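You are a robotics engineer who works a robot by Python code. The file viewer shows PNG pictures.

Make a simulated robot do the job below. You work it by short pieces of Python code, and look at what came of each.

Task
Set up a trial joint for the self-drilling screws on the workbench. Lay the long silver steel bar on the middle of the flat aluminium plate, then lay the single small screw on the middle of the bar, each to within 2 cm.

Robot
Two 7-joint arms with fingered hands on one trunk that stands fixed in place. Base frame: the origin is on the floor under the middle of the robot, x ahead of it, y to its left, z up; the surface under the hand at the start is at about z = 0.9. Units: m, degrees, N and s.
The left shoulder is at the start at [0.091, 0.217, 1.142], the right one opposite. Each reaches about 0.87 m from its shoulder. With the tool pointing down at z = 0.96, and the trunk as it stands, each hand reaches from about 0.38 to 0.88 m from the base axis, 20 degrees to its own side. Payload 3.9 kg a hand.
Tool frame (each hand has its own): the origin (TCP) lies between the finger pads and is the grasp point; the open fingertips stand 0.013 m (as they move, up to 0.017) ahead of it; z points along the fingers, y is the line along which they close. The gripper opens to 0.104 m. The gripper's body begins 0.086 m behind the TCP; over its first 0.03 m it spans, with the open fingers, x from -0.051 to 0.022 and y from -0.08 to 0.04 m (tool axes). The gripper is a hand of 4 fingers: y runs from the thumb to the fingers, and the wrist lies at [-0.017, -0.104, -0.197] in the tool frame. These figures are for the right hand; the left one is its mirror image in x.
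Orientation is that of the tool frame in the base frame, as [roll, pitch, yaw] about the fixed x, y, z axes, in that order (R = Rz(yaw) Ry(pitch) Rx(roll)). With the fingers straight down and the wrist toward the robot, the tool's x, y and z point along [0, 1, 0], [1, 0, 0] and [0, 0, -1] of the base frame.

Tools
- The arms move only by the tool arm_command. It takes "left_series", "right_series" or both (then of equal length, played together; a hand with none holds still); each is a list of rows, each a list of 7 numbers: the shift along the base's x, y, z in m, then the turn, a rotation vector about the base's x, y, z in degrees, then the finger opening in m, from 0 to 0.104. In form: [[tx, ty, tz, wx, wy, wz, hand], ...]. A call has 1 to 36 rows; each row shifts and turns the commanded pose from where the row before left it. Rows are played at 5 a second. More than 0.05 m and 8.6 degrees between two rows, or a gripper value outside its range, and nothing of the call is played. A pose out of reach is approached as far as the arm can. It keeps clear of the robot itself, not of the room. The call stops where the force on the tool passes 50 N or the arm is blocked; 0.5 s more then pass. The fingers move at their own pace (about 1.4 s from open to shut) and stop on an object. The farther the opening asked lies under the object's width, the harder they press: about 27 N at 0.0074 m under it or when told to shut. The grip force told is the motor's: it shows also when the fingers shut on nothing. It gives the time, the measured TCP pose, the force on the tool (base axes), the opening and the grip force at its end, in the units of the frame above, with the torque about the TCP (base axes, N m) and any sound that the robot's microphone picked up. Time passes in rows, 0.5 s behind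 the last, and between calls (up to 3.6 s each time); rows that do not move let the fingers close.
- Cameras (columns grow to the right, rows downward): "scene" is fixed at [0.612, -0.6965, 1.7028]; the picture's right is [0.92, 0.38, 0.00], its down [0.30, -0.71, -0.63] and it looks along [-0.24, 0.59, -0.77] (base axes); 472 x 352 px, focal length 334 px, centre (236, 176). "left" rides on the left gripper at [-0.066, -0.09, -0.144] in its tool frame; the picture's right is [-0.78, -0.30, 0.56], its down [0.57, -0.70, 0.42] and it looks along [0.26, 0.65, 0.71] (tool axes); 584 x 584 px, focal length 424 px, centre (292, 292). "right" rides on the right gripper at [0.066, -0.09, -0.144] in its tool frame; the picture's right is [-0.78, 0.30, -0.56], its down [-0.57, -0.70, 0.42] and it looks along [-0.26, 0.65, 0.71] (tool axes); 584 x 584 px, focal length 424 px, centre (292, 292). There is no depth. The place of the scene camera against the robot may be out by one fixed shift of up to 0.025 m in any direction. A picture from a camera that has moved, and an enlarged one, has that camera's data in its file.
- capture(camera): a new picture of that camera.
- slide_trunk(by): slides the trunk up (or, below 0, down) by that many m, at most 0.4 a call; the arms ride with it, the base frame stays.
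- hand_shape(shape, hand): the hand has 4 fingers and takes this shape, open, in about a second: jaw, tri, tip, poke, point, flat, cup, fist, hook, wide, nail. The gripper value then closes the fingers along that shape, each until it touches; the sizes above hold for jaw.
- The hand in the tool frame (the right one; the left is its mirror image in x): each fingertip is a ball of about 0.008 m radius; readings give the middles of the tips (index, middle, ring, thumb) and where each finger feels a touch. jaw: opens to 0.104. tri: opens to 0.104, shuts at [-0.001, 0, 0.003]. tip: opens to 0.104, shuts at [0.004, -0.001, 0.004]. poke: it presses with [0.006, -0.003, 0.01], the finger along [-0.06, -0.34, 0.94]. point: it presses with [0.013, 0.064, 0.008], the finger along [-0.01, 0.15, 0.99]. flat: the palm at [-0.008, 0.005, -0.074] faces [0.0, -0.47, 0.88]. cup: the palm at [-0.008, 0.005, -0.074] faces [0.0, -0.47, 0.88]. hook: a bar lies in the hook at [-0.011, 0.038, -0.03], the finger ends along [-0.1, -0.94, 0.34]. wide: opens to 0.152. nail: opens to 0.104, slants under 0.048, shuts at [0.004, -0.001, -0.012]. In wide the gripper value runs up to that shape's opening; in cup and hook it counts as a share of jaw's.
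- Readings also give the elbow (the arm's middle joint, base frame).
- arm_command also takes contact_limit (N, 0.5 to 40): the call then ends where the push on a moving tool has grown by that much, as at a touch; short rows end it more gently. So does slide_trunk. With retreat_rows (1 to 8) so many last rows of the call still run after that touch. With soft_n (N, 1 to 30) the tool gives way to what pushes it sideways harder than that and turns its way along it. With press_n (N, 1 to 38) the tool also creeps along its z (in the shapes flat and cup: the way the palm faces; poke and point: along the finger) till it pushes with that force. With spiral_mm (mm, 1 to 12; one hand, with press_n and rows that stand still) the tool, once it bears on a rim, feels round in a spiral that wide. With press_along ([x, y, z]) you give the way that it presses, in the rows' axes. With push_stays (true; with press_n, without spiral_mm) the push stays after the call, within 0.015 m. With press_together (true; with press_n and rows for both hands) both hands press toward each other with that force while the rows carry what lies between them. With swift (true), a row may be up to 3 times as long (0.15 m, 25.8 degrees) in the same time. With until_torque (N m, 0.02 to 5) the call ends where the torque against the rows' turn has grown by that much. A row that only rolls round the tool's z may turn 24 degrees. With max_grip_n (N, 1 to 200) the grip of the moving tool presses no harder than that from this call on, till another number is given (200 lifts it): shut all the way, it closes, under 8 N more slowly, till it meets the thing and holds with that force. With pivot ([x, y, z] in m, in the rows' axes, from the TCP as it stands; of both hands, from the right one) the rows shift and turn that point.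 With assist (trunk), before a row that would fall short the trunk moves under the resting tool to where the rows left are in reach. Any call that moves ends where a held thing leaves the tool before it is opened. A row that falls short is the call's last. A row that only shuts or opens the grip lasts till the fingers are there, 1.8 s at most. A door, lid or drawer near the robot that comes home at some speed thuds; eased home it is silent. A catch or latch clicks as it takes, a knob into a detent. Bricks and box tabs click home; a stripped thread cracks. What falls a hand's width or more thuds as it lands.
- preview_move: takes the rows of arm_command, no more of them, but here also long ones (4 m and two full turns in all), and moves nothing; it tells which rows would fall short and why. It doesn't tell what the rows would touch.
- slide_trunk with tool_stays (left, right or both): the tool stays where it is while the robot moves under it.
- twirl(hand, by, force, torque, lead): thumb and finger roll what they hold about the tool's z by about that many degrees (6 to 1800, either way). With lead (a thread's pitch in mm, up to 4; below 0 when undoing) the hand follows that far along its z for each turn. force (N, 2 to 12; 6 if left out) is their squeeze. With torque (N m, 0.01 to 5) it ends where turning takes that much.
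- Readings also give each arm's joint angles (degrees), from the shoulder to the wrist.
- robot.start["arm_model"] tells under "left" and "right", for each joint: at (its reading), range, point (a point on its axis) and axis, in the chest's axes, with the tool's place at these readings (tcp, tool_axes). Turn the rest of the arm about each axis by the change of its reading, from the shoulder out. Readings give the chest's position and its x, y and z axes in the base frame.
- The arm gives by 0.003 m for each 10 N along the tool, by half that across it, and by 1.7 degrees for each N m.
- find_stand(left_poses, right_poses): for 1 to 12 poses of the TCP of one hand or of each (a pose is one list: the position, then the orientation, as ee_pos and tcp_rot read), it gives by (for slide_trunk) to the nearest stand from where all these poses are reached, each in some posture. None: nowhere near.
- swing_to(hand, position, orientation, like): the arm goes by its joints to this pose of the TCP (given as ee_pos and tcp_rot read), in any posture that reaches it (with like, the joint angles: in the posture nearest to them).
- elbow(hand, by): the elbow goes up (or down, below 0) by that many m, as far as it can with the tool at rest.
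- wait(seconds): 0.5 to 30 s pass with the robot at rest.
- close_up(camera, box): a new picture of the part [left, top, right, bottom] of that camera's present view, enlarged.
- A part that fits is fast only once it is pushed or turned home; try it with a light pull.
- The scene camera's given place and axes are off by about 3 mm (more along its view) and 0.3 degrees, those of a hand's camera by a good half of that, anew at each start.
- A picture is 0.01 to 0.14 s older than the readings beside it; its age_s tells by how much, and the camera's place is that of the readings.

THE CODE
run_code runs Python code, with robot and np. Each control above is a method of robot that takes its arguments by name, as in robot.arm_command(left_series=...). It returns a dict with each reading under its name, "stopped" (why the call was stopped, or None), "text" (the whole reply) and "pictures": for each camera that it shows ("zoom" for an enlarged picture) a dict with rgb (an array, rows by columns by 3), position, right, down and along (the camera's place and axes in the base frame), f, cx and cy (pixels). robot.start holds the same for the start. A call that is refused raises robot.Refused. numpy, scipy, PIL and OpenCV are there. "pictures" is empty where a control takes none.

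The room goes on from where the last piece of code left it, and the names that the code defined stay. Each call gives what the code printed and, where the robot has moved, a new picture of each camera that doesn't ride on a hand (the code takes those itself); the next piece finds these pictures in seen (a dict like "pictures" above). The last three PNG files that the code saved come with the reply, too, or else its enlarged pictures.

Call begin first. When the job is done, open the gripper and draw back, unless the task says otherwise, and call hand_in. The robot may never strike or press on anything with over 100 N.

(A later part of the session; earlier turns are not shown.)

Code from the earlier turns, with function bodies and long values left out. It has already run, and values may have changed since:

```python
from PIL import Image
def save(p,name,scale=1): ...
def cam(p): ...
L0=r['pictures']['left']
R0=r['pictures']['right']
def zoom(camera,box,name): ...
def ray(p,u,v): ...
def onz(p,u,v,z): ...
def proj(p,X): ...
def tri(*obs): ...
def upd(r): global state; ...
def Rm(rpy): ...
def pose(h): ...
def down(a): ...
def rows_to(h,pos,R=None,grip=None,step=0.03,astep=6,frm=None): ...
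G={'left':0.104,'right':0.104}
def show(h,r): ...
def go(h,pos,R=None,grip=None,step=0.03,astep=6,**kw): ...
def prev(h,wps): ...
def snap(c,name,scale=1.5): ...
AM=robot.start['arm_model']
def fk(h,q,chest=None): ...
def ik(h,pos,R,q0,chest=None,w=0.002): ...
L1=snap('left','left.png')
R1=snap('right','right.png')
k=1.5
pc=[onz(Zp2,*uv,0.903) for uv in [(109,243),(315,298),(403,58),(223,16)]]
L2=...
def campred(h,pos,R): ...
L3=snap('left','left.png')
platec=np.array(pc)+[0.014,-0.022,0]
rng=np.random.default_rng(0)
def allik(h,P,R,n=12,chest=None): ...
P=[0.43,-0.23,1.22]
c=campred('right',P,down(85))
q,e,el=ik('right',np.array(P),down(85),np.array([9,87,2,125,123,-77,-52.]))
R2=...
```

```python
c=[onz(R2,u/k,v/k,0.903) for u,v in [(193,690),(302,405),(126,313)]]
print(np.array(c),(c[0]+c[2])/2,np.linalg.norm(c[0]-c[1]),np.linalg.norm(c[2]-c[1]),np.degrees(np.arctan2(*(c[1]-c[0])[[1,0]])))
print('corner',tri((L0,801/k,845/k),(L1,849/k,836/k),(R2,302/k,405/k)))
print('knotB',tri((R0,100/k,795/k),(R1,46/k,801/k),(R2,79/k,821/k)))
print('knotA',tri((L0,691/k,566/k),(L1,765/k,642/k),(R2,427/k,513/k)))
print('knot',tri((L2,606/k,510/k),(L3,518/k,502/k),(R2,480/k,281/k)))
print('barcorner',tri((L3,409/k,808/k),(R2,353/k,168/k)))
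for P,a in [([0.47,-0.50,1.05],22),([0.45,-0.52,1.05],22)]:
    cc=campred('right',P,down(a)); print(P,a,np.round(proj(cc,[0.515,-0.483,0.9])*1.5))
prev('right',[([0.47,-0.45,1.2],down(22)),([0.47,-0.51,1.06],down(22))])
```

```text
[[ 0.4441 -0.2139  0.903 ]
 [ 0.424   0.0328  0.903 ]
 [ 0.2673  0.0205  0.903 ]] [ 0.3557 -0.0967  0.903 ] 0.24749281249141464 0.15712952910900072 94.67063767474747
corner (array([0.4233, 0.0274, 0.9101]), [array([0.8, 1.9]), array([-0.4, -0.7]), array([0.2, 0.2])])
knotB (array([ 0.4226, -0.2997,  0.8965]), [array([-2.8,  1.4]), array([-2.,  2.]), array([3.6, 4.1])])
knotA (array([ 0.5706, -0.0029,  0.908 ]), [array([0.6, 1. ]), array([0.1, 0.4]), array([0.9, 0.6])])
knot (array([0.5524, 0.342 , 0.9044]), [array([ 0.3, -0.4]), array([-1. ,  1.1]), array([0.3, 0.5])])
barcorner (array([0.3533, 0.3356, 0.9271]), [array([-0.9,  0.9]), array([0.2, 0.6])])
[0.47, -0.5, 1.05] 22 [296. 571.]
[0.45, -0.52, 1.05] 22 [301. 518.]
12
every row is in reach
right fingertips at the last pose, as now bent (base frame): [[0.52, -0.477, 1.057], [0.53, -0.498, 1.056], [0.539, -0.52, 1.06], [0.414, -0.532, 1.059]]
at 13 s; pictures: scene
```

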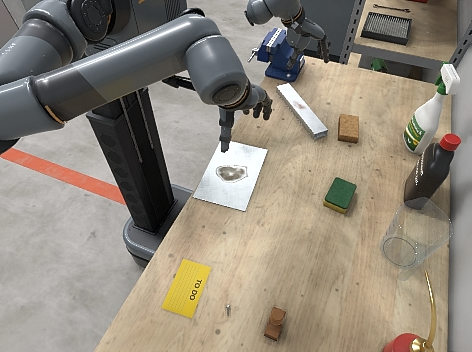

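```python
print(onz(R1,622/k,690/k,0.9),onz(R0,630/k,720/k,0.91))
go('right',[0.46,-0.45,1.22],down(-25)); R3=snap('right','right.png')
```

```text
[ 0.8181 -0.9118  0.9   ] [ 0.6326 -0.6668  0.91  ]
stopped: None | pos [0.4615, -0.4525, 1.2213] rot [179.8, -0.1, 65.3] F [0.1, -0.4, 0.1] T [0.03, -0.01, -0.04] open 0.1039 gf 0.0 
   q [-32.2, 82.1, 33.1, 131.6, 58.0, -72.7, 56.7] elbow [0.0217, -0.5092, 1.3614] chest [-0.0003, -0.0012, 1.3767]
at 18 s; pictures: scene, right.png
```

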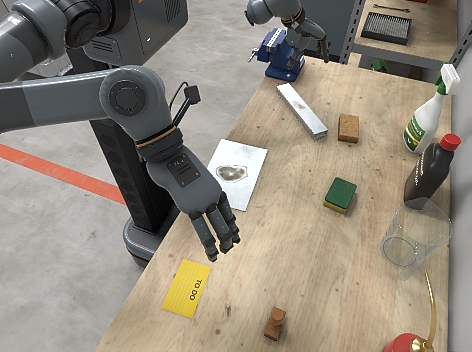

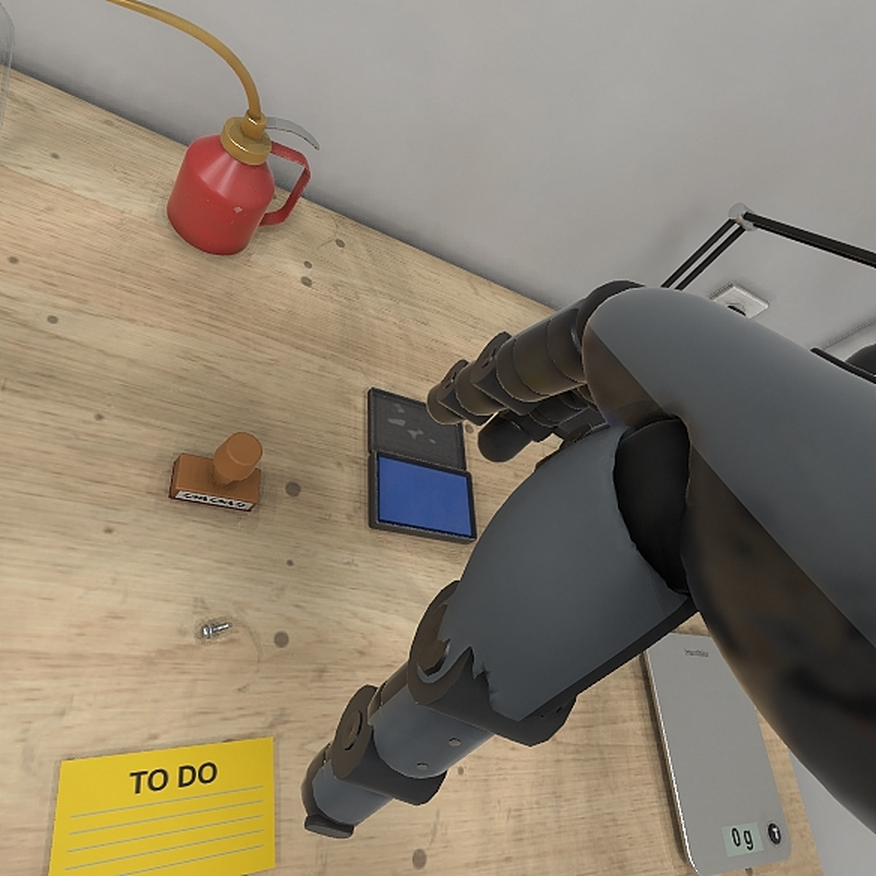

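```python
barC=np.array([0.4695,0.2540]); aB=44.2
xh=np.array([np.cos(np.radians(aB+90)),np.sin(np.radians(aB+90))])
gp=barC-0.002*xh
prev('left',[([*gp,0.96],down(aB)),([*gp,0.915],down(aB)),([*gp,0.99],down(aB)),([0.42,0.08,0.99],down(24)),([0.356,-0.099,0.99],down(4.7)),([0.356,-0.099,0.92],down(4.7))])
go('left',[*gp,0.965],down(aB)); L4=snap('left','left.png')
Z=zoom('scene',[262,60,352,150],'zb.png')
```

```text
17
every row is in reach
left fingertips at the last pose, as now bent (base frame): [[0.416, -0.107, 0.916], [0.415, -0.084, 0.915], [0.413, -0.06, 0.919], [0.296, -0.106, 0.918]]
stopped: None | pos [0.4701, 0.2513, 0.9632] rot [179.9, 0.0, 134.6] F [-0.5, 0.0, 0.9] T [0.01, 0.0, 0.01] open 0.1036 gf 0.0 
   q [17.0, 58.0, -57.2, 120.6, 8.6, -89.7, 109.8] elbow [0.1569, 0.4513, 1.2196] chest [-0.0004, -0.0008, 1.3771]
zb.png {'position': array([ 0.612 , -0.6965,  1.7028]), 'right': array([0.9231, 0.3845, 0.    ]), 'down': array([ 0.2971, -0.7134, -0.6346]), 'along': array([-0.244 ,  0.5858, -0.7728]), 'f': np.float64(1307.7), 'cx': np.float64(-41.7), 'cy': np.float64(453.7), 'rgb': (352, 472, 3)}
at 19 s; pictures: scene, left.png, zb.png
```

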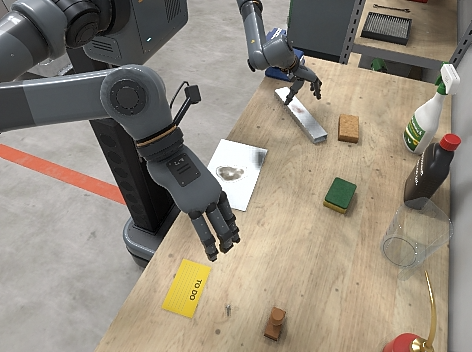

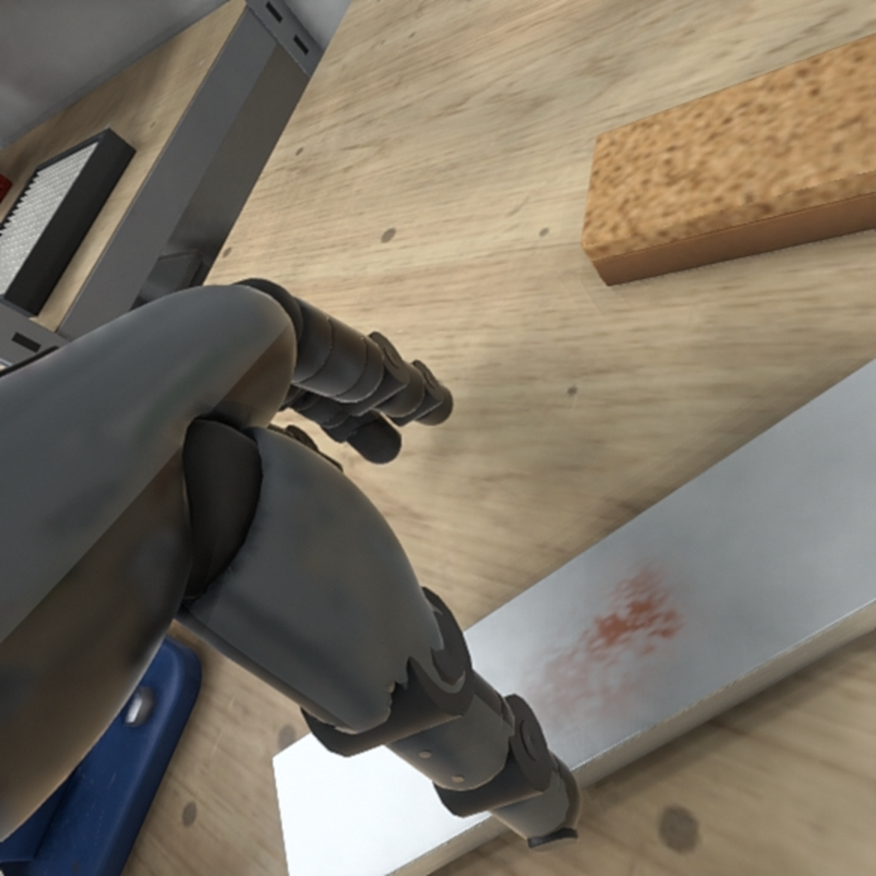

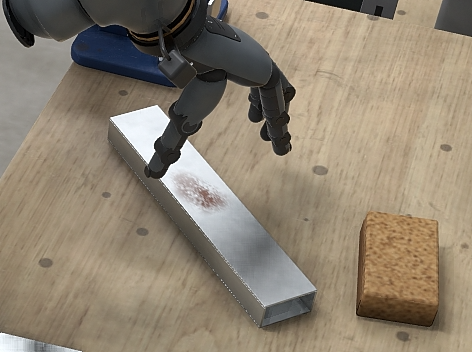

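```python
p,Rr=pose('left')
for uv in [(273,758),(466,630),(875,361),(575,770),(875,602)]:
    X=onz(L4,uv[0]/k,uv[1]/k,0.925); print(X,Rr.inv().apply(X-p))
print('knot',tri((L4,679/k,828/k),(L3,691/k,785/k)))
go('left',[*gp,0.93],down(aB),step=0.02,contact_limit=6)
r=go('left',[*gp,0.903],down(aB),step=0.003,contact_limit=3); print(r['text'])
```

```text
[0.3912 0.3284 0.925 ] [ 0.1103 -0.0021  0.0382]
[0.4569 0.2652 0.925 ] [0.0192 0.0003 0.0382]
[0.5604 0.1649 0.925 ] [-0.1249  0.0036  0.0382]
[0.4318 0.2173 0.925 ] [ 0.0027 -0.0513  0.0381]
[0.4944 0.1569 0.925 ] [-0.0842 -0.049   0.0381]
knot (array([0.4222, 0.2042, 0.865 ]), [array([-0.1,  0. ]), array([0. , 0.1])])
stopped: None | pos [0.4721, 0.2529, 0.9319] rot [-179.8, -0.1, 134.3] F [0.9, 0.1, 4.7] T [-0.22, 0.17, 0.0] open 0.104 gf 0.1 
   q [16.9, 56.3, -59.9, 115.7, 6.5, -85.6, 110.9] elbow [0.1599, 0.4446, 1.2106] chest [-0.0005, 0.0001, 1.3782]
    left_touch: [-, -, -, [0.0001, -0.0587, 0.0064]]
stopped: stopped in row 4 (left hand): the force on the tool changed by as much as was asked; the commanded pose now lies on the row's line, as far along as the tool got | pos [0.4702, 0.2521, 0.9269] rot [-179.7, 0.0, 134.2] F [-0.2, -1.5, 0.1] T [0.03, 0.0, 0.01] open 0.0965 gf 0.0 
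   q [16.5, 55.8, -60.2, 114.8, 5.9, -84.7, 111.1] elbow [0.1606, 0.4422, 1.2079] chest [-0.0003, -0.0002, 1.378]
    left_touch: [-, -, -, [0.0005, -0.0512, 0.0018]]
time_s: 22.2
left_ee_pos: [0.4702, 0.2521, 0.9269]
left_tcp_rot: [-179.7, 0.0, 134.2]
left_contact_force: [-0.2, -1.5, 0.1]
left_torque: [0.03, 0.0, 0.01]
left_opening: 0.0965
left_grip_force: 0.0
left_shape: jaw
left_fingertips: [[-0.0128, 0.0589, 0.0025], [0.0112, 0.0608, 0.004], [0.0354, 0.0597, -0.0004], [0.0, -0.0588, 0.0011]]
left_touch: [-, -, -, [0.0005, -0.0512, 0.0018]]
left_joint angles: [16.5, 55.8, -60.2, 114.8, 5.9, -84.7, 111.1]
left_elbow: [0.1606, 0.4422, 1.2079]
right_ee_pos: [0.4615, -0.4514, 1.2207]
right_tcp_rot: [179.8, -0.1, 64.8]
right_contact_force: [0.5, -0.4, 0.0]
right_torque: [0.01, -0.03, 0.0]
right_opening: 0.1039
right_grip_force: 0.1
right_shape: jaw
right_fingertips: [[0.0116, 0.0588, 0.0029], [-0.0117, 0.06, 0.0038], [-0.0349, 0.0596, -0.0005], [-0.0005, -0.06, 0.0001]]
right_joint angles: [-32.2, 82.2, 33.0, 131.7, 57.7, -72.8, 57.2]
right_elbow: [0.0205, -0.5092, 1.3589]
left joints allow a turn about the tool's z of: [90.0, -50.0]
trunk travel left (down, up): [-0.83, 0.11]
chest position: [-0.0003, -0.0002, 1.378]
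chest axes: [[1.0, 0.0, 0.0001], [0.0, 1.0, 0.0004], [-0.0001, -0.0004, 1.0]]
stopped in row 4 (left hand): the force on the tool changed by as much as was asked; the commanded pose now lies on the row's line, as far along as the tool got
at 22 s; pictures: scene
```

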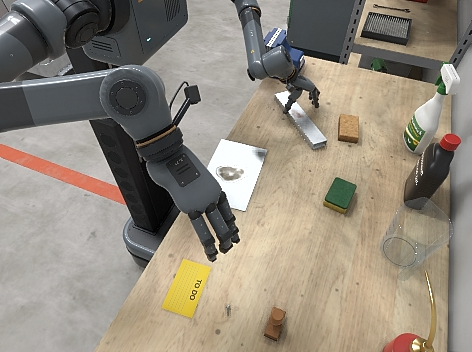

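```python
c=[onz(Z,*uv,0.925) for uv in [(109,118),(156,104),(316,290),(265,307)]]
print('at 19s',np.array(c),np.mean(c,0))
p,Rr=pose('left')
go('left',p+[0,0,0.05],down(aB),step=0.02)
L5=snap('left','left.png')
Z2=zoom('scene',[262,60,352,150],'zb.png')
S2=snap('scene','scene.png',2.5)
```

```text
at 19s [[0.3392 0.3406 0.925 ]
 [0.3748 0.38   0.925 ]
 [0.5798 0.1788 0.925 ]
 [0.5446 0.1416 0.925 ]] [0.4596 0.2603 0.925 ]
stopped: None | pos [0.4709, 0.2538, 0.9775] rot [179.8, 0.3, 134.1] F [0.0, 0.2, -0.2] T [-0.03, -0.02, 0.02] open 0.0998 gf 0.0 
   q [16.5, 59.3, -55.6, 122.6, 9.3, -90.1, 108.8] elbow [0.1604, 0.456, 1.22] chest [-0.0002, 0.0001, 1.3776]
zb.png {'position': array([ 0.612 , -0.6965,  1.7028]), 'right': array([0.9231, 0.3845, 0.    ]), 'down': array([ 0.2971, -0.7134, -0.6346]), 'along': array([-0.244 ,  0.5858, -0.7728]), 'f': np.float64(1307.7), 'cx': np.float64(-41.7), 'cy': np.float64(453.7), 'rgb': (352, 472, 3)}
at 23 s; pictures: scene, left.png, zb.png, scene.png
```

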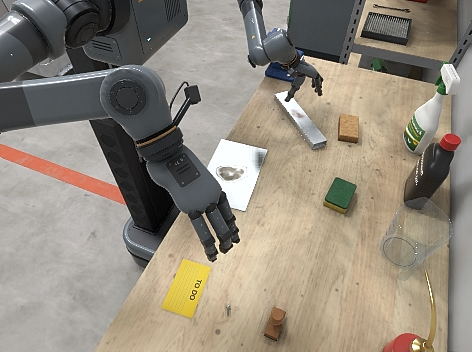

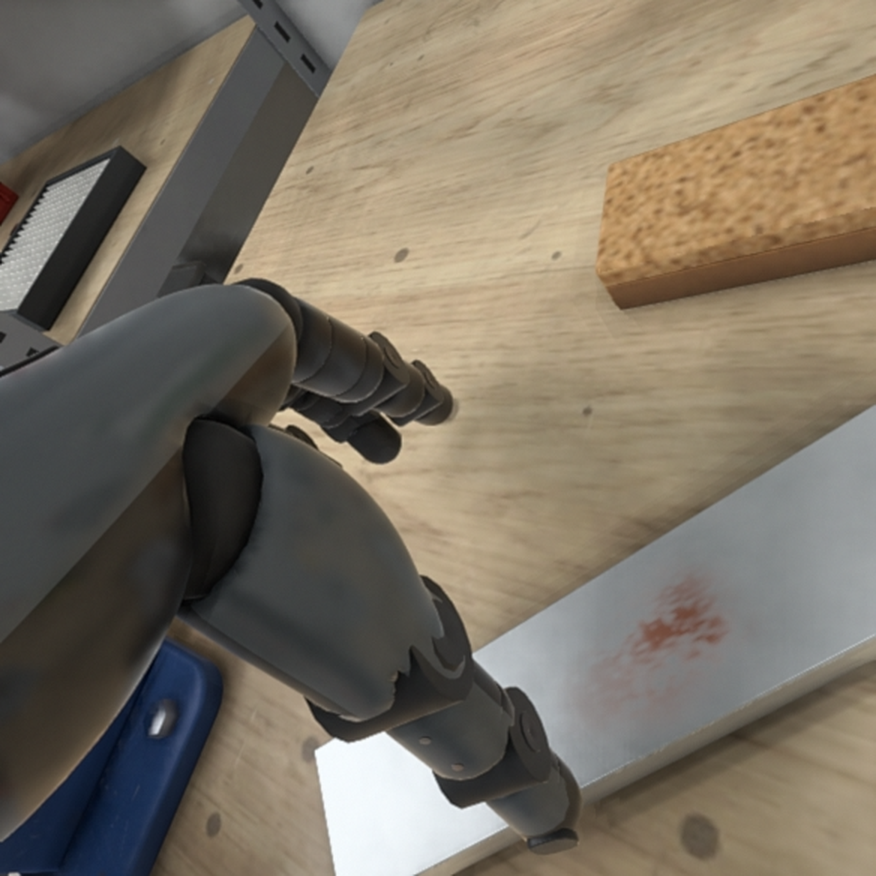

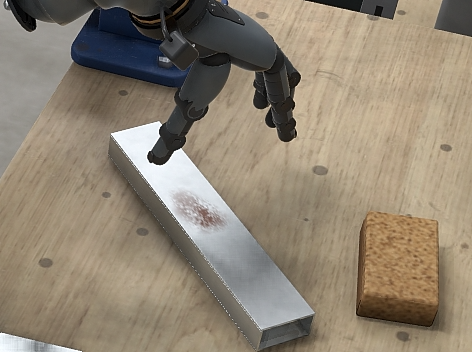

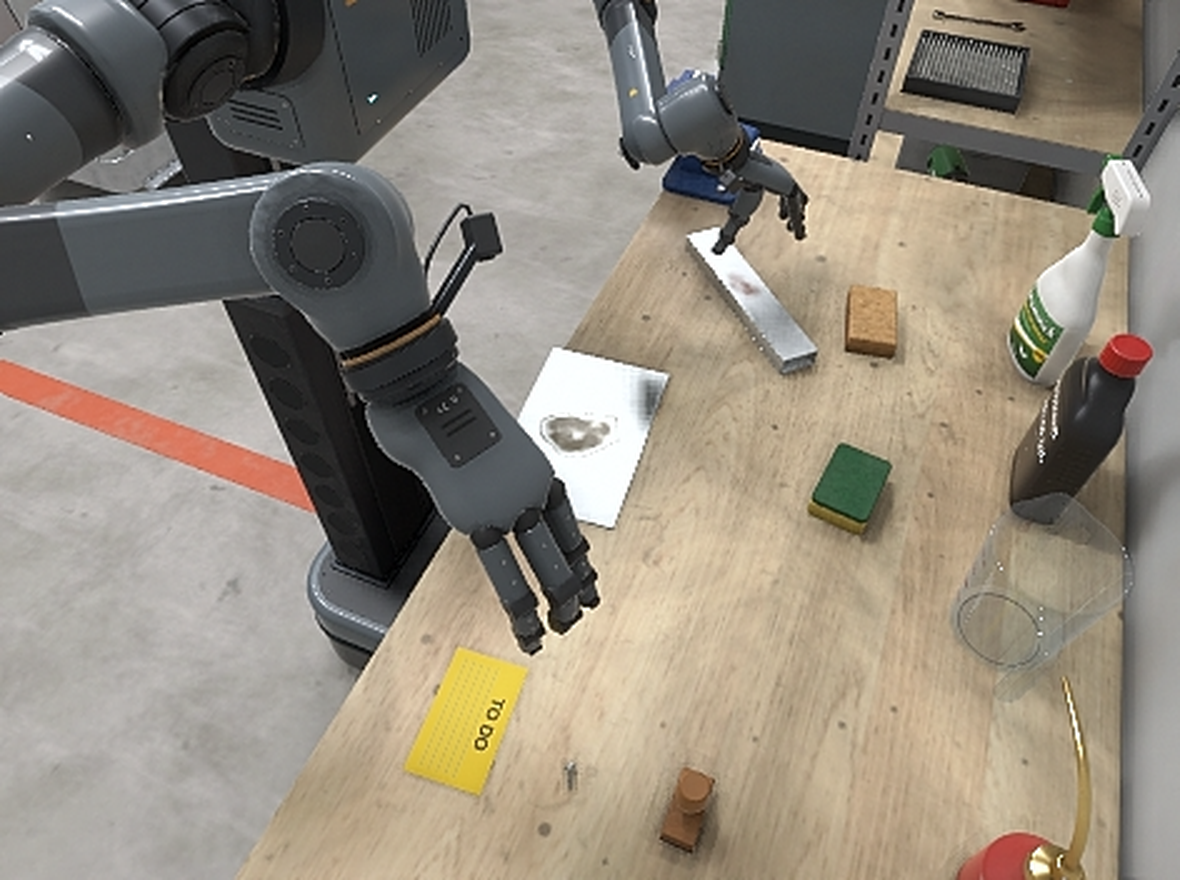

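```python
c=[onz(Z2,*uv,0.925) for uv in [(110,134),(160,121),(314,313),(262,331)]]
print('now',np.array(c),np.mean(c,0))
p,Rr=pose('left')
for uv in [(315,751),(472,653),(875,405),(580,786),(875,633)]:
    X=onz(L5,uv[0]/k,uv[1]/k,0.925); print(X,Rr.inv().apply(X-p))
r=upd(robot.wait(seconds=2)); show('left',r)
Z3=zoom('scene',[262,60,352,150],'zb.png')
L6=snap('left','left.png')
print(np.abs(Z3['rgb'].astype(float)-Z2['rgb']).mean())
```

```text
now [[0.3481 0.317  0.925 ]
 [0.3865 0.3552 0.925 ]
 [0.5845 0.1504 0.925 ]
 [0.5493 0.1127 0.925 ]] [0.4671 0.2338 0.925 ]
[0.3983 0.3238 0.925 ] [ 0.1011 -0.0036  0.052 ]
[0.4509 0.2705 0.925 ] [ 0.0262 -0.0029  0.0524]
[0.5531 0.1657 0.925 ] [-0.1202 -0.0025  0.0531]
[0.4267 0.2222 0.925 ] [ 0.0083 -0.0539  0.0523]
[0.4887 0.1586 0.925 ] [-0.0805 -0.0536  0.0527]
stopped: None | pos [0.4711, 0.2534, 0.9764] rot [179.8, 0.2, 134.1] F [-0.2, -0.2, -0.4] T [0.02, 0.07, 0.01] open 0.0998 gf 0.1 
   q [16.6, 59.2, -55.6, 122.6, 9.3, -90.0, 108.7] elbow [0.1583, 0.4546, 1.2214] chest [-0.0003, 0.0003, 1.3776]
zb.png {'position': array([ 0.612 , -0.6965,  1.7028]), 'right': array([0.9231, 0.3845, 0.    ]), 'down': array([ 0.2971, -0.7134, -0.6346]), 'along': array([-0.244 ,  0.5858, -0.7728]), 'f': np.float64(1307.7), 'cx': np.float64(-41.7), 'cy': np.float64(453.7), 'rgb': (352, 472, 3)}
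1.4938627535952749
at 25 s; pictures: scene, zb.png, left.png
```

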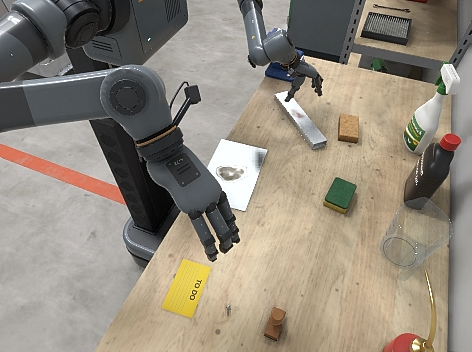

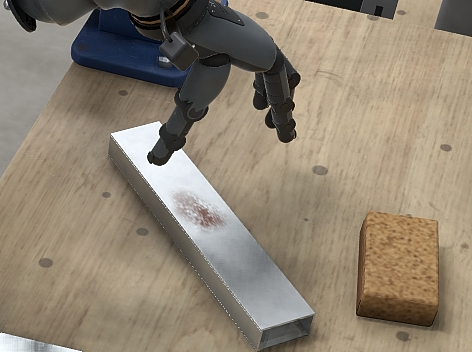

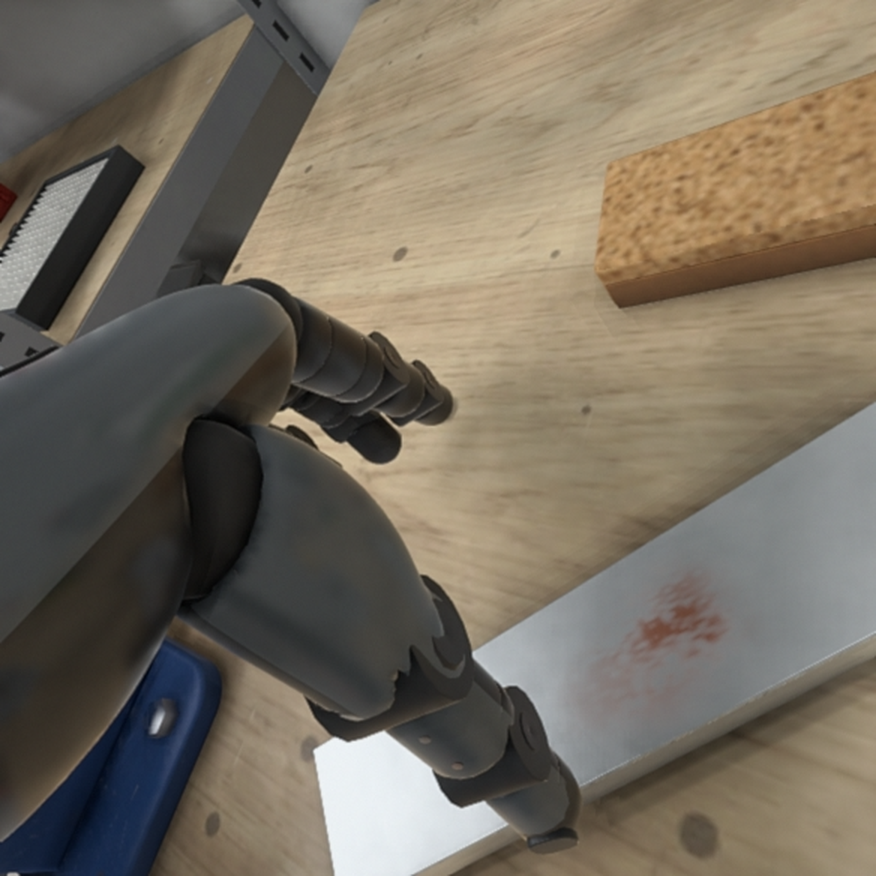

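```python
barC=np.array([0.478,0.2055]); aB=44.2
gp=barC-0.002*xh
go('left',[*gp,0.965],down(aB),grip=0.104,step=0.02); 
upd(robot.wait(seconds=1))
L7=snap('left','left.png'); Z4=zoom('scene',[262,70,352,160],'zb.png')
def overlay(p,pts,name,scale=1.5,closed=True):
    from PIL import ImageDraw
    im=Image.fromarray(p['rgb'].astype(np.uint8)); im=im.resize((int(im.width*scale),int(im.height*scale)),Image.LANCZOS)
    d=ImageDraw.Draw(im)
    for poly in pts:
        uv=[tuple(proj(p,x)*scale) for x in poly]
        if len(uv)==1: u,v=uv[0]; d.ellipse([u-3,v-3,u+3,v+3],outline=(255,0,0))
        else: d.line(uv+uv[:1],fill=(255,0,0),width=1)
    im.save(name)
def rect(c,a,L,W,z):
    u=np.array([np.cos(np.radians(a)),np.sin(np.radians(a))]);v=np.array([-u[1],u[0]])
    return [np.r_[np.array(c)+s*L/2*u+t*W/2*v,z] for s,t in[(1,1),(1,-1),(-1,-1),(-1,1)]]
overlay(L7,[rect(barC,aB-90,0.28,0.051,0.925)],'left.png')
```

```text
stopped: None | pos [0.4801, 0.2015, 0.9654] rot [179.8, 0.2, 134.1] F [-0.4, 0.7, -0.2] T [0.01, 0.01, -0.03] open 0.0998 gf 0.2 
   q [21.6, 49.8, -60.6, 117.6, 7.1, -95.0, 110.4] elbow [0.186, 0.4221, 1.1958] chest [-0.0002, 0.0002, 1.3774]
zb.png {'position': array([ 0.612 , -0.6965,  1.7028]), 'right': array([0.9231, 0.3845, 0.    ]), 'down': array([ 0.2971, -0.7134, -0.6346]), 'along': array([-0.244 ,  0.5858, -0.7728]), 'f': np.float64(1307.7), 'cx': np.float64(-41.7), 'cy': np.float64(414.6), 'rgb': (352, 472, 3)}
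at 27 s; pictures: scene, zb.png, left.png
```

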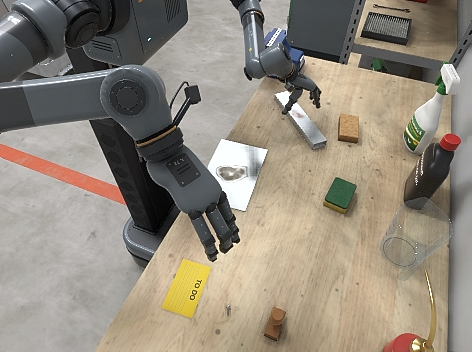

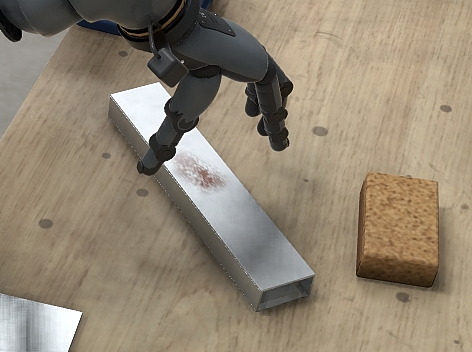

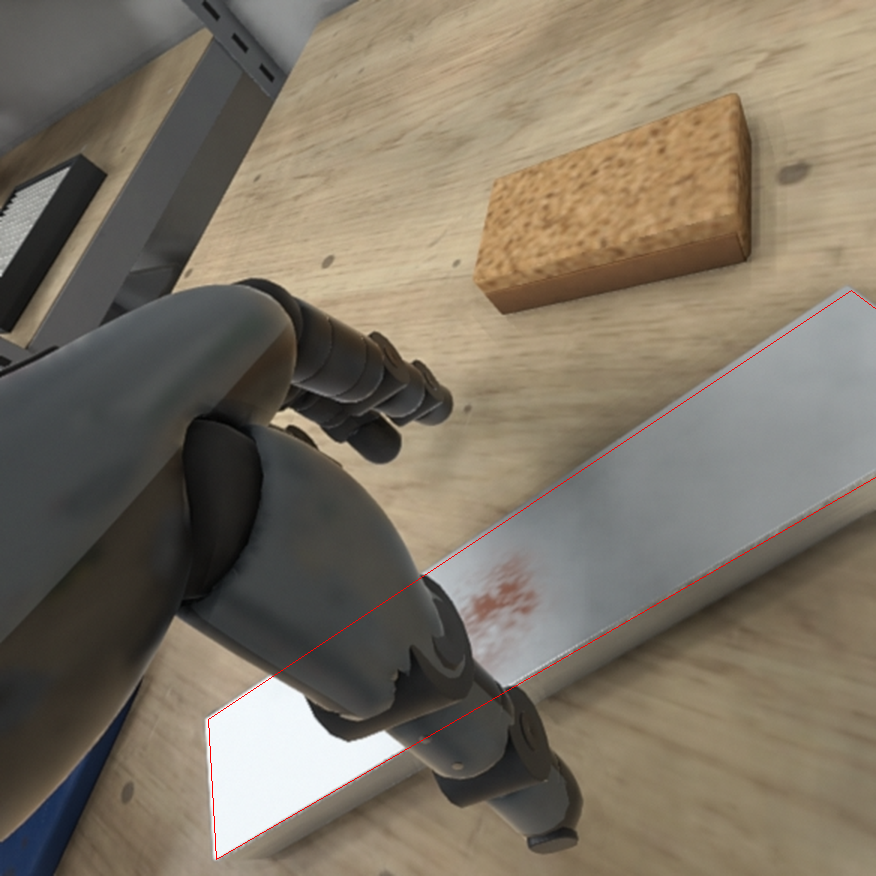

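```python
r=upd(robot.hand_shape(shape='jaw',hand='left')); show('left',r); print(r['left_fingertips'])
r=go('left',[*gp,0.928],down(aB),step=0.02,contact_limit=4)
if not r['stopped']:
    r=go('left',[*gp,0.905],down(aB),step=0.003,contact_limit=3)
L8=snap('left','left.png'); Z4=zoom('scene',[262,70,352,160],'zb.png')
```

```text
stopped: None | pos [0.48, 0.2019, 0.9655] rot [179.8, 0.2, 134.1] F [-0.5, -0.2, 0.1] T [-0.03, 0.02, -0.05] open 0.0998 gf 0.1 
   q [21.6, 49.9, -60.6, 117.6, 7.1, -94.9, 110.3] elbow [0.186, 0.4221, 1.1958] chest [-0.0003, 0.0003, 1.3774]
[[-0.0128, 0.0589, 0.0025], [0.0112, 0.0608, 0.004], [0.0354, 0.0597, -0.0004], [0.0006, -0.0599, 0.0007]]
stopped: None | pos [0.4802, 0.2055, 0.9278] rot [-180.0, -0.5, 134.1] F [-1.1, -0.6, 1.2] T [0.01, 0.01, 0.0] open 0.0998 gf 0.0 
   q [21.1, 48.3, -63.3, 111.9, 5.4, -90.6, 111.7] elbow [0.185, 0.4171, 1.1881] chest [-0.0003, 0.0001, 1.3778]
stopped: stopped in row 8 (left hand): the force on the tool changed by as much as was asked; the commanded pose now lies on the row's line, as far along as the tool got | pos [0.4798, 0.2028, 0.9118] rot [179.8, 0.2, 134.1] F [-0.4, 0.0, 0.8] T [0.04, -0.01, 0.0] open 0.0998 gf 0.1 
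   q [20.4, 47.2, -64.2, 109.3, 3.5, -88.4, 112.7] elbow [0.1807, 0.4095, 1.1809] chest [-0.0003, 0.0003, 1.3777]
    left_touch: [-, [0.0129, 0.0621, 0.012], -, -]
zb.png {'position': array([ 0.612 , -0.6965,  1.7028]), 'right': array([0.9231, 0.3845, 0.    ]), 'down': array([ 0.2971, -0.7134, -0.6346]), 'along': array([-0.244 ,  0.5858, -0.7728]), 'f': np.float64(1307.7), 'cx': np.float64(-41.7), 'cy': np.float64(414.6), 'rgb': (352, 472, 3)}
at 33 s; pictures: scene, left.png, zb.png
```

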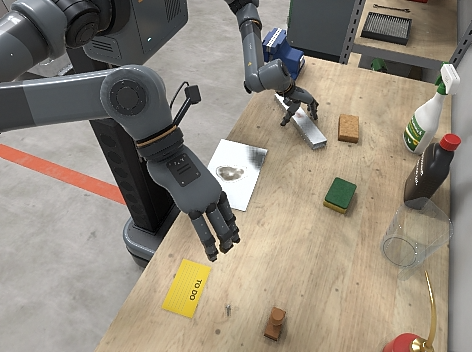

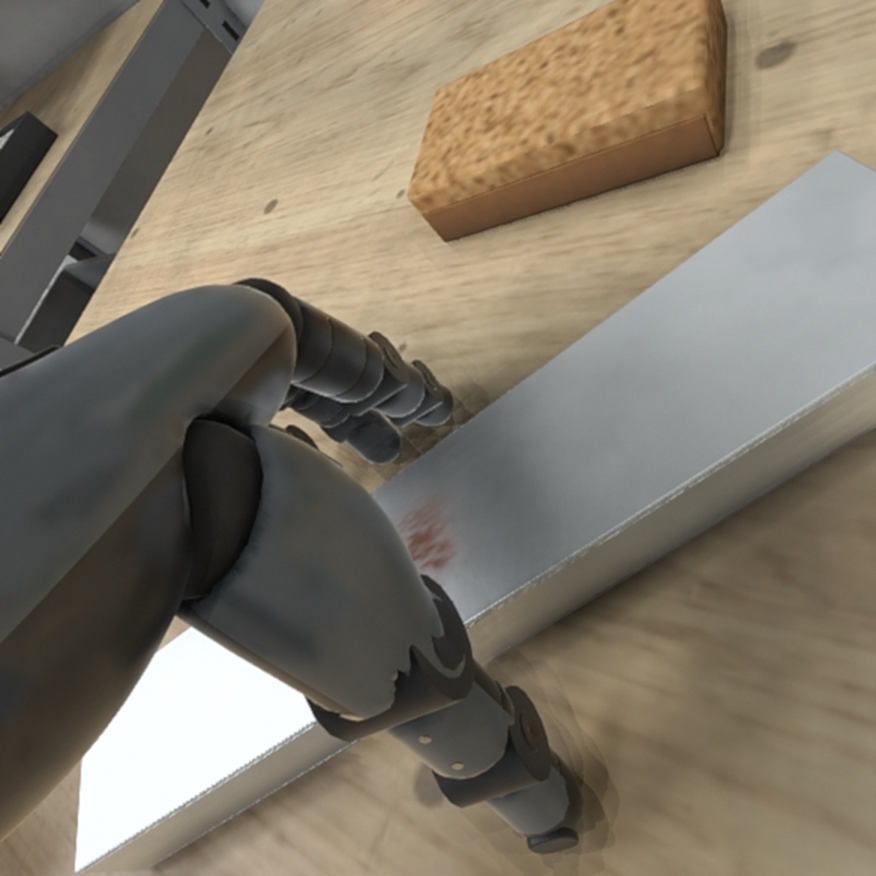

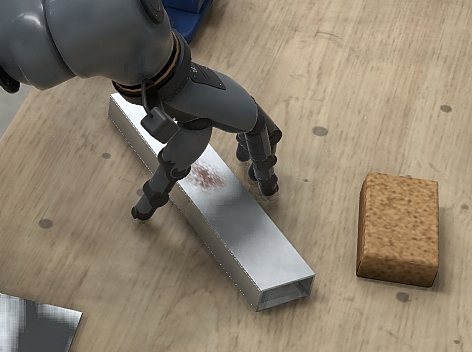

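```python
def rel(h,rows,**kw):
    r=upd(robot.arm_command(**{h+'_series':[list(map(float,x)) for x in rows]},**kw)); G[h]=rows[-1][6]; show(h,r); return r
rel('left',[[0,0,0.007,0,0,0,0.104]])
r=rel('left',[[0,0,0,0,0,0,g] for g in (0.085,0.07,0.06,0.052,0.045,0.035,0.035,0.035)]); print(r['left_fingertips'])
L9=snap('left','left.png'); Z4=zoom('scene',[262,70,352,160],'zb.png')
```

```text
stopped: None | pos [0.4788, 0.2061, 0.9192] rot [179.9, 0.3, 134.1] F [-1.2, 0.8, -0.5] T [-0.01, 0.04, 0.0] open 0.0998 gf 0.0 
   q [20.3, 47.8, -63.6, 110.6, 4.0, -89.1, 112.3] elbow [0.1799, 0.4136, 1.187] chest [-0.0003, 0.0004, 1.3777]
stopped: None | pos [0.479, 0.2062, 0.919] rot [179.9, 0.3, 134.1] F [0.0, 0.1, 0.8] T [-0.06, -0.02, 0.02] open 0.0433 gf 26.9 
   q [20.3, 47.8, -63.6, 110.6, 4.0, -89.0, 112.3] elbow [0.1799, 0.4136, 1.187] chest [-0.0001, 0.0004, 1.3777]
    left_touch: [[-0.0095, 0.0277, 0.004], [0.0109, 0.0278, 0.0035], [0.0326, 0.0273, 0.0001], [-0.0002, -0.0252, 0.0037]]
[[-0.0103, 0.0318, 0.004], [0.0115, 0.0321, 0.0035], [0.0321, 0.0328, 0.0001], [-0.0004, -0.0305, 0.0031]]
zb.png {'position': array([ 0.612 , -0.6965,  1.7028]), 'right': array([0.9231, 0.3845, 0.    ]), 'down': array([ 0.2971, -0.7134, -0.6346]), 'along': array([-0.244 ,  0.5858, -0.7728]), 'f': np.float64(1307.7), 'cx': np.float64(-41.7), 'cy': np.float64(414.6), 'rgb': (352, 472, 3)}
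at 37 s; pictures: scene, left.png, zb.png
```

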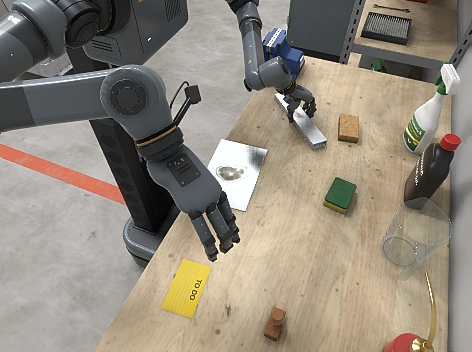

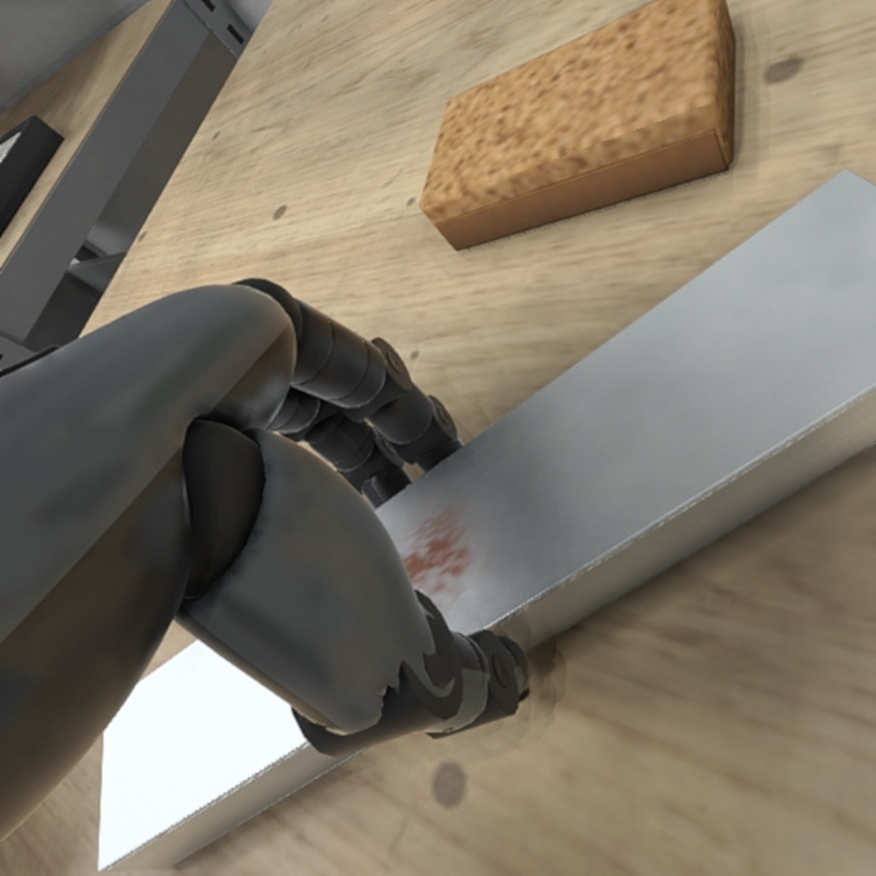

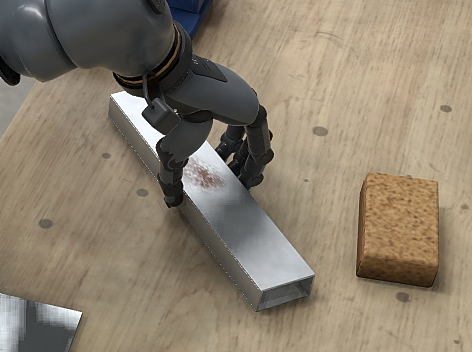

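```python
pG,RG=pose('left')
r=rel('left',[[0,0,0.004,0,0,0,0.035]]*5+[[0,0,0,0,0,0,0.035]]*3)
L10=snap('left','left.png'); Z4=zoom('scene',[262,70,352,160],'zb.png')
```

```text
stopped: None | pos [0.4784, 0.2062, 0.9388] rot [-180.0, 0.1, 134.1] F [0.3, -0.3, -6.4] T [-0.02, 0.01, -0.01] open 0.0424 gf 26.2 
   q [20.3, 48.8, -61.9, 113.9, 5.0, -91.6, 111.1] elbow [0.1796, 0.4166, 1.1858] chest [0.0005, 0.0005, 1.3776]
    left_touch: [[-0.01, 0.0276, 0.0045], [0.0114, 0.0272, 0.0035], [0.0315, 0.0271, 0.0002], [0.0002, -0.0258, 0.0034]]
zb.png {'position': array([ 0.612 , -0.6965,  1.7028]), 'right': array([0.9231, 0.3845, 0.    ]), 'down': array([ 0.2971, -0.7134, -0.6346]), 'along': array([-0.244 ,  0.5858, -0.7728]), 'f': np.float64(1307.7), 'cx': np.float64(-41.7), 'cy': np.float64(414.6), 'rgb': (352, 472, 3)}
at 39 s; pictures: scene, left.png, zb.png
```

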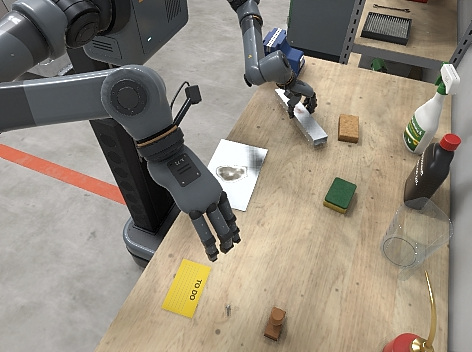

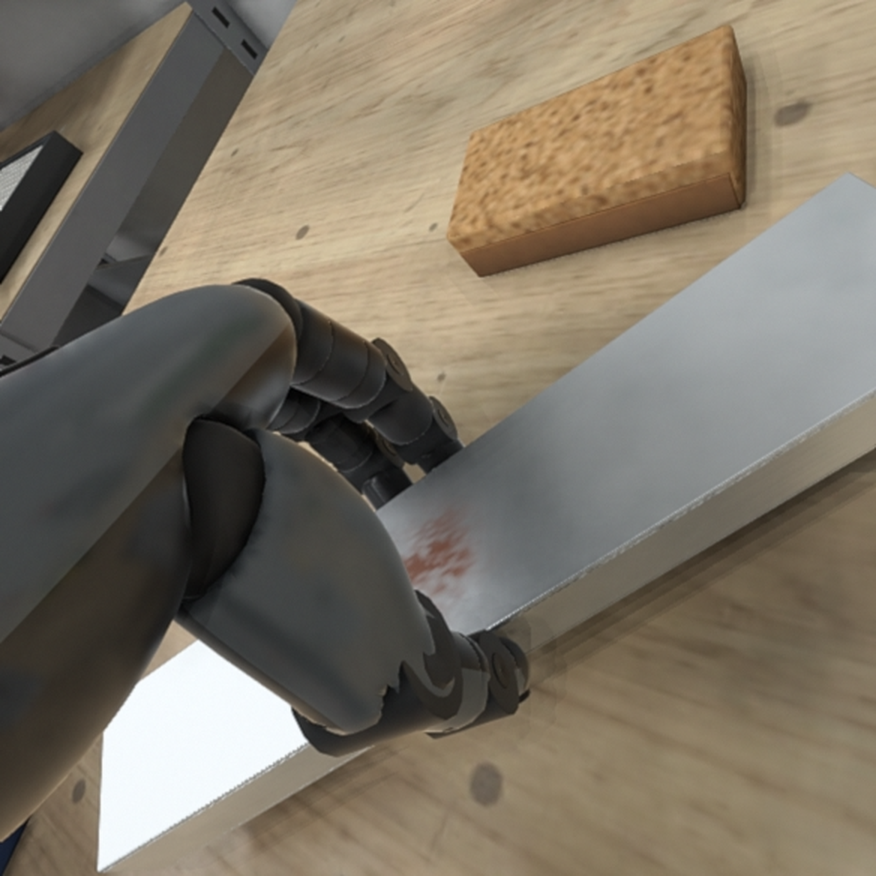

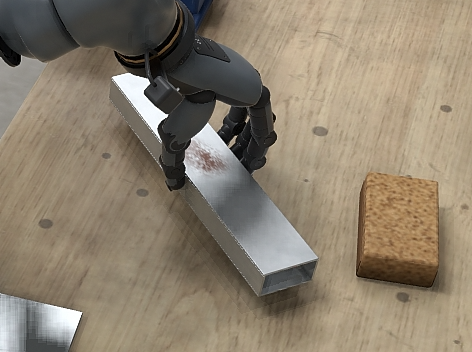

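```python
p,Rr=pose('left')
c1=onz(L10,848/k,172/k,p[2]+0.0055);c2=onz(L10,98/k,871/k,p[2]+0.0055)
off=Rr.inv().apply((c1+c2)/2-p); print(Rr.inv().apply(c1-p),Rr.inv().apply(c2-p),off)
plC=np.array([0.356,-0.099]); aP=4.7
o=down(aP).apply(off); tp=plC-o[:2]; print(tp)
prev('left',[([p[0],p[1],0.965],Rr),([0.43,0.05,0.965],down(24)),([*tp,0.965],down(aP)),([*tp,0.92],down(aP))])
go('left',[p[0],p[1],0.965],Rr,step=0.01)
r=go('left',[0.43,0.05,0.965],down(24),step=0.015,astep=2.5)
if not r['stopped']: r=go('left',[*tp,0.96],down(aP),step=0.015,astep=2.5)
L11=snap('left','left.png'); Z5=zoom('scene',[175,120,285,230],'zp.png')
```

```text
[-0.141   0.0251 -0.0053] [ 0.1411 -0.0264 -0.0057] [ 0.0001 -0.0006 -0.0055]
[ 0.3566 -0.099 ]
10
every row is in reach
left fingertips at the last pose, as now bent (base frame): [[0.39, -0.108, 0.916], [0.388, -0.087, 0.916], [0.387, -0.066, 0.92], [0.327, -0.104, 0.917]]
stopped: None | pos [0.4792, 0.2059, 0.9658] rot [180.0, 0.2, 134.0] F [0.4, 0.7, -5.8] T [-0.03, -0.01, -0.04] open 0.0423 gf 25.6 
   q [20.5, 50.0, -59.5, 117.8, 6.8, -94.6, 109.5] elbow [0.1814, 0.4204, 1.1927] chest [0.0005, 0.0005, 1.3776]
    left_touch: [[-0.0102, 0.0268, 0.0039], [0.0111, 0.0269, 0.0038], [0.0319, 0.0265, 0.0004], [-0.0004, -0.0246, 0.003]]
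stopped: None | pos [0.4301, 0.0485, 0.9652] rot [-179.8, -0.1, 114.3] F [0.6, 0.5, -5.7] T [-0.03, -0.01, 0.01] open 0.0423 gf 26.6 
   q [28.0, 34.4, -74.9, 116.9, -0.6, -98.9, 104.9] elbow [0.2201, 0.3514, 1.1591] chest [0.0005, -0.0011, 1.3768]
    left_touch: [[-0.0093, 0.0273, 0.0042], [0.0113, 0.0269, 0.0038], [0.0319, 0.026, 0.0013], [-0.0011, -0.0249, 0.0039]]
stopped: None | pos [0.356, -0.0987, 0.9585] rot [179.7, -0.1, 95.0] F [-0.4, -0.3, -5.9] T [-0.01, 0.04, 0.0] open 0.0419 gf 25.2 
   q [33.4, 15.4, -88.3, 108.3, -4.2, -99.4, 101.2] elbow [0.2405, 0.2571, 1.1406] chest [0.0018, -0.0004, 1.3788]
    left_touch: [[-0.0098, 0.0272, 0.0046], [0.0106, 0.0272, 0.0037], [0.0324, 0.0265, 0.0014], [-0.0003, -0.0251, 0.0035]]
zp.png {'position': array([ 0.612 , -0.6965,  1.7028]), 'right': array([0.9231, 0.3845, 0.    ]), 'down': array([ 0.2971, -0.7134, -0.6346]), 'along': array([-0.244 ,  0.5858, -0.7728]), 'f': np.float64(1069.9), 'cx': np.float64(255.2), 'cy': np.float64(179.2), 'rgb': (352, 472, 3)}
at 45 s; pictures: scene, left.png, zp.png
```

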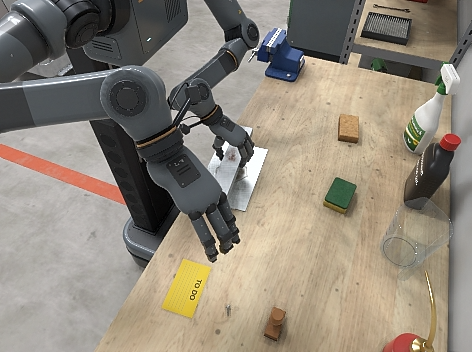

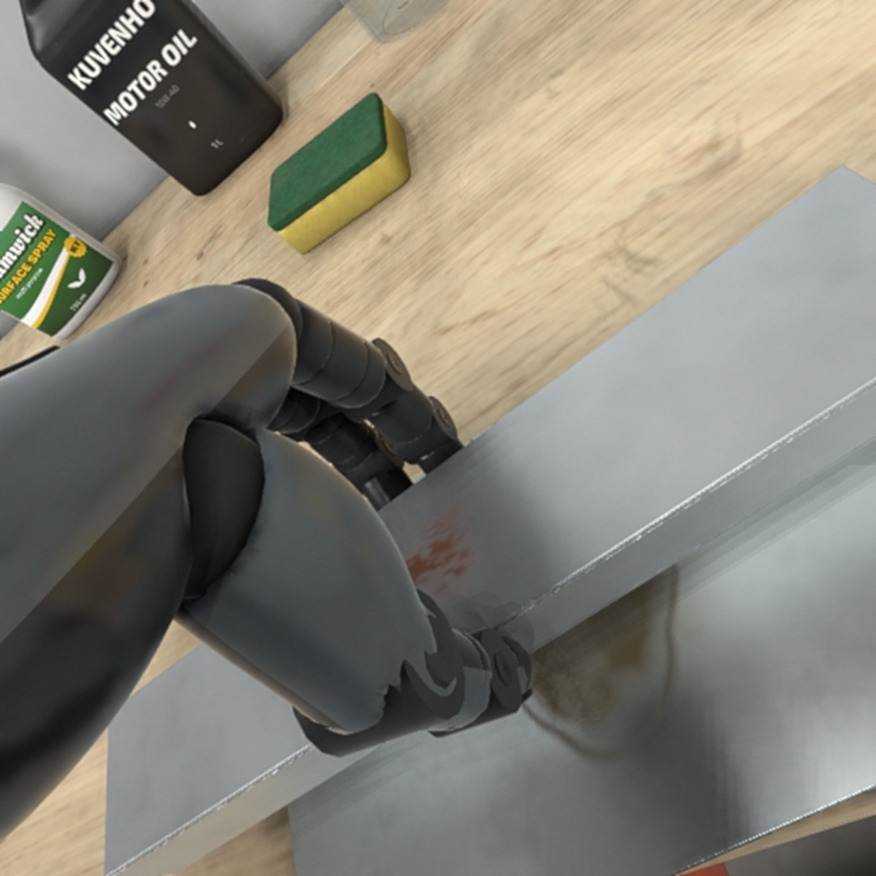

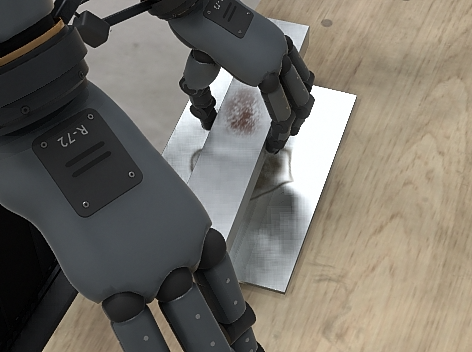

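```python
print([onz(Z5,*uv,0.903) for uv in [(285,292),(356,95)]], pc[1],pc[2])
p,Rr=pose('left')
c1=onz(L11,843/k,166/k,p[2]+0.0055);c2=onz(L11,104/k,876/k,p[2]+0.0055); print(Rr.inv().apply(c1-p),Rr.inv().apply(c2-p),(c1+c2)/2)
overlay(L11,[rect(plC,94.7,0.248,0.157,0.903)],'left.png')
```

```text
[array([ 0.4339, -0.2   ,  0.903 ]), array([0.4124, 0.0539, 0.903 ])] [ 0.4335 -0.1999  0.903 ] [0.4132 0.0535 0.903 ]
[-0.1394  0.0282 -0.0056] [ 0.1433 -0.0272 -0.0054] [ 0.3563 -0.0967  0.964 ]
at 45 s; pictures: left.png
```

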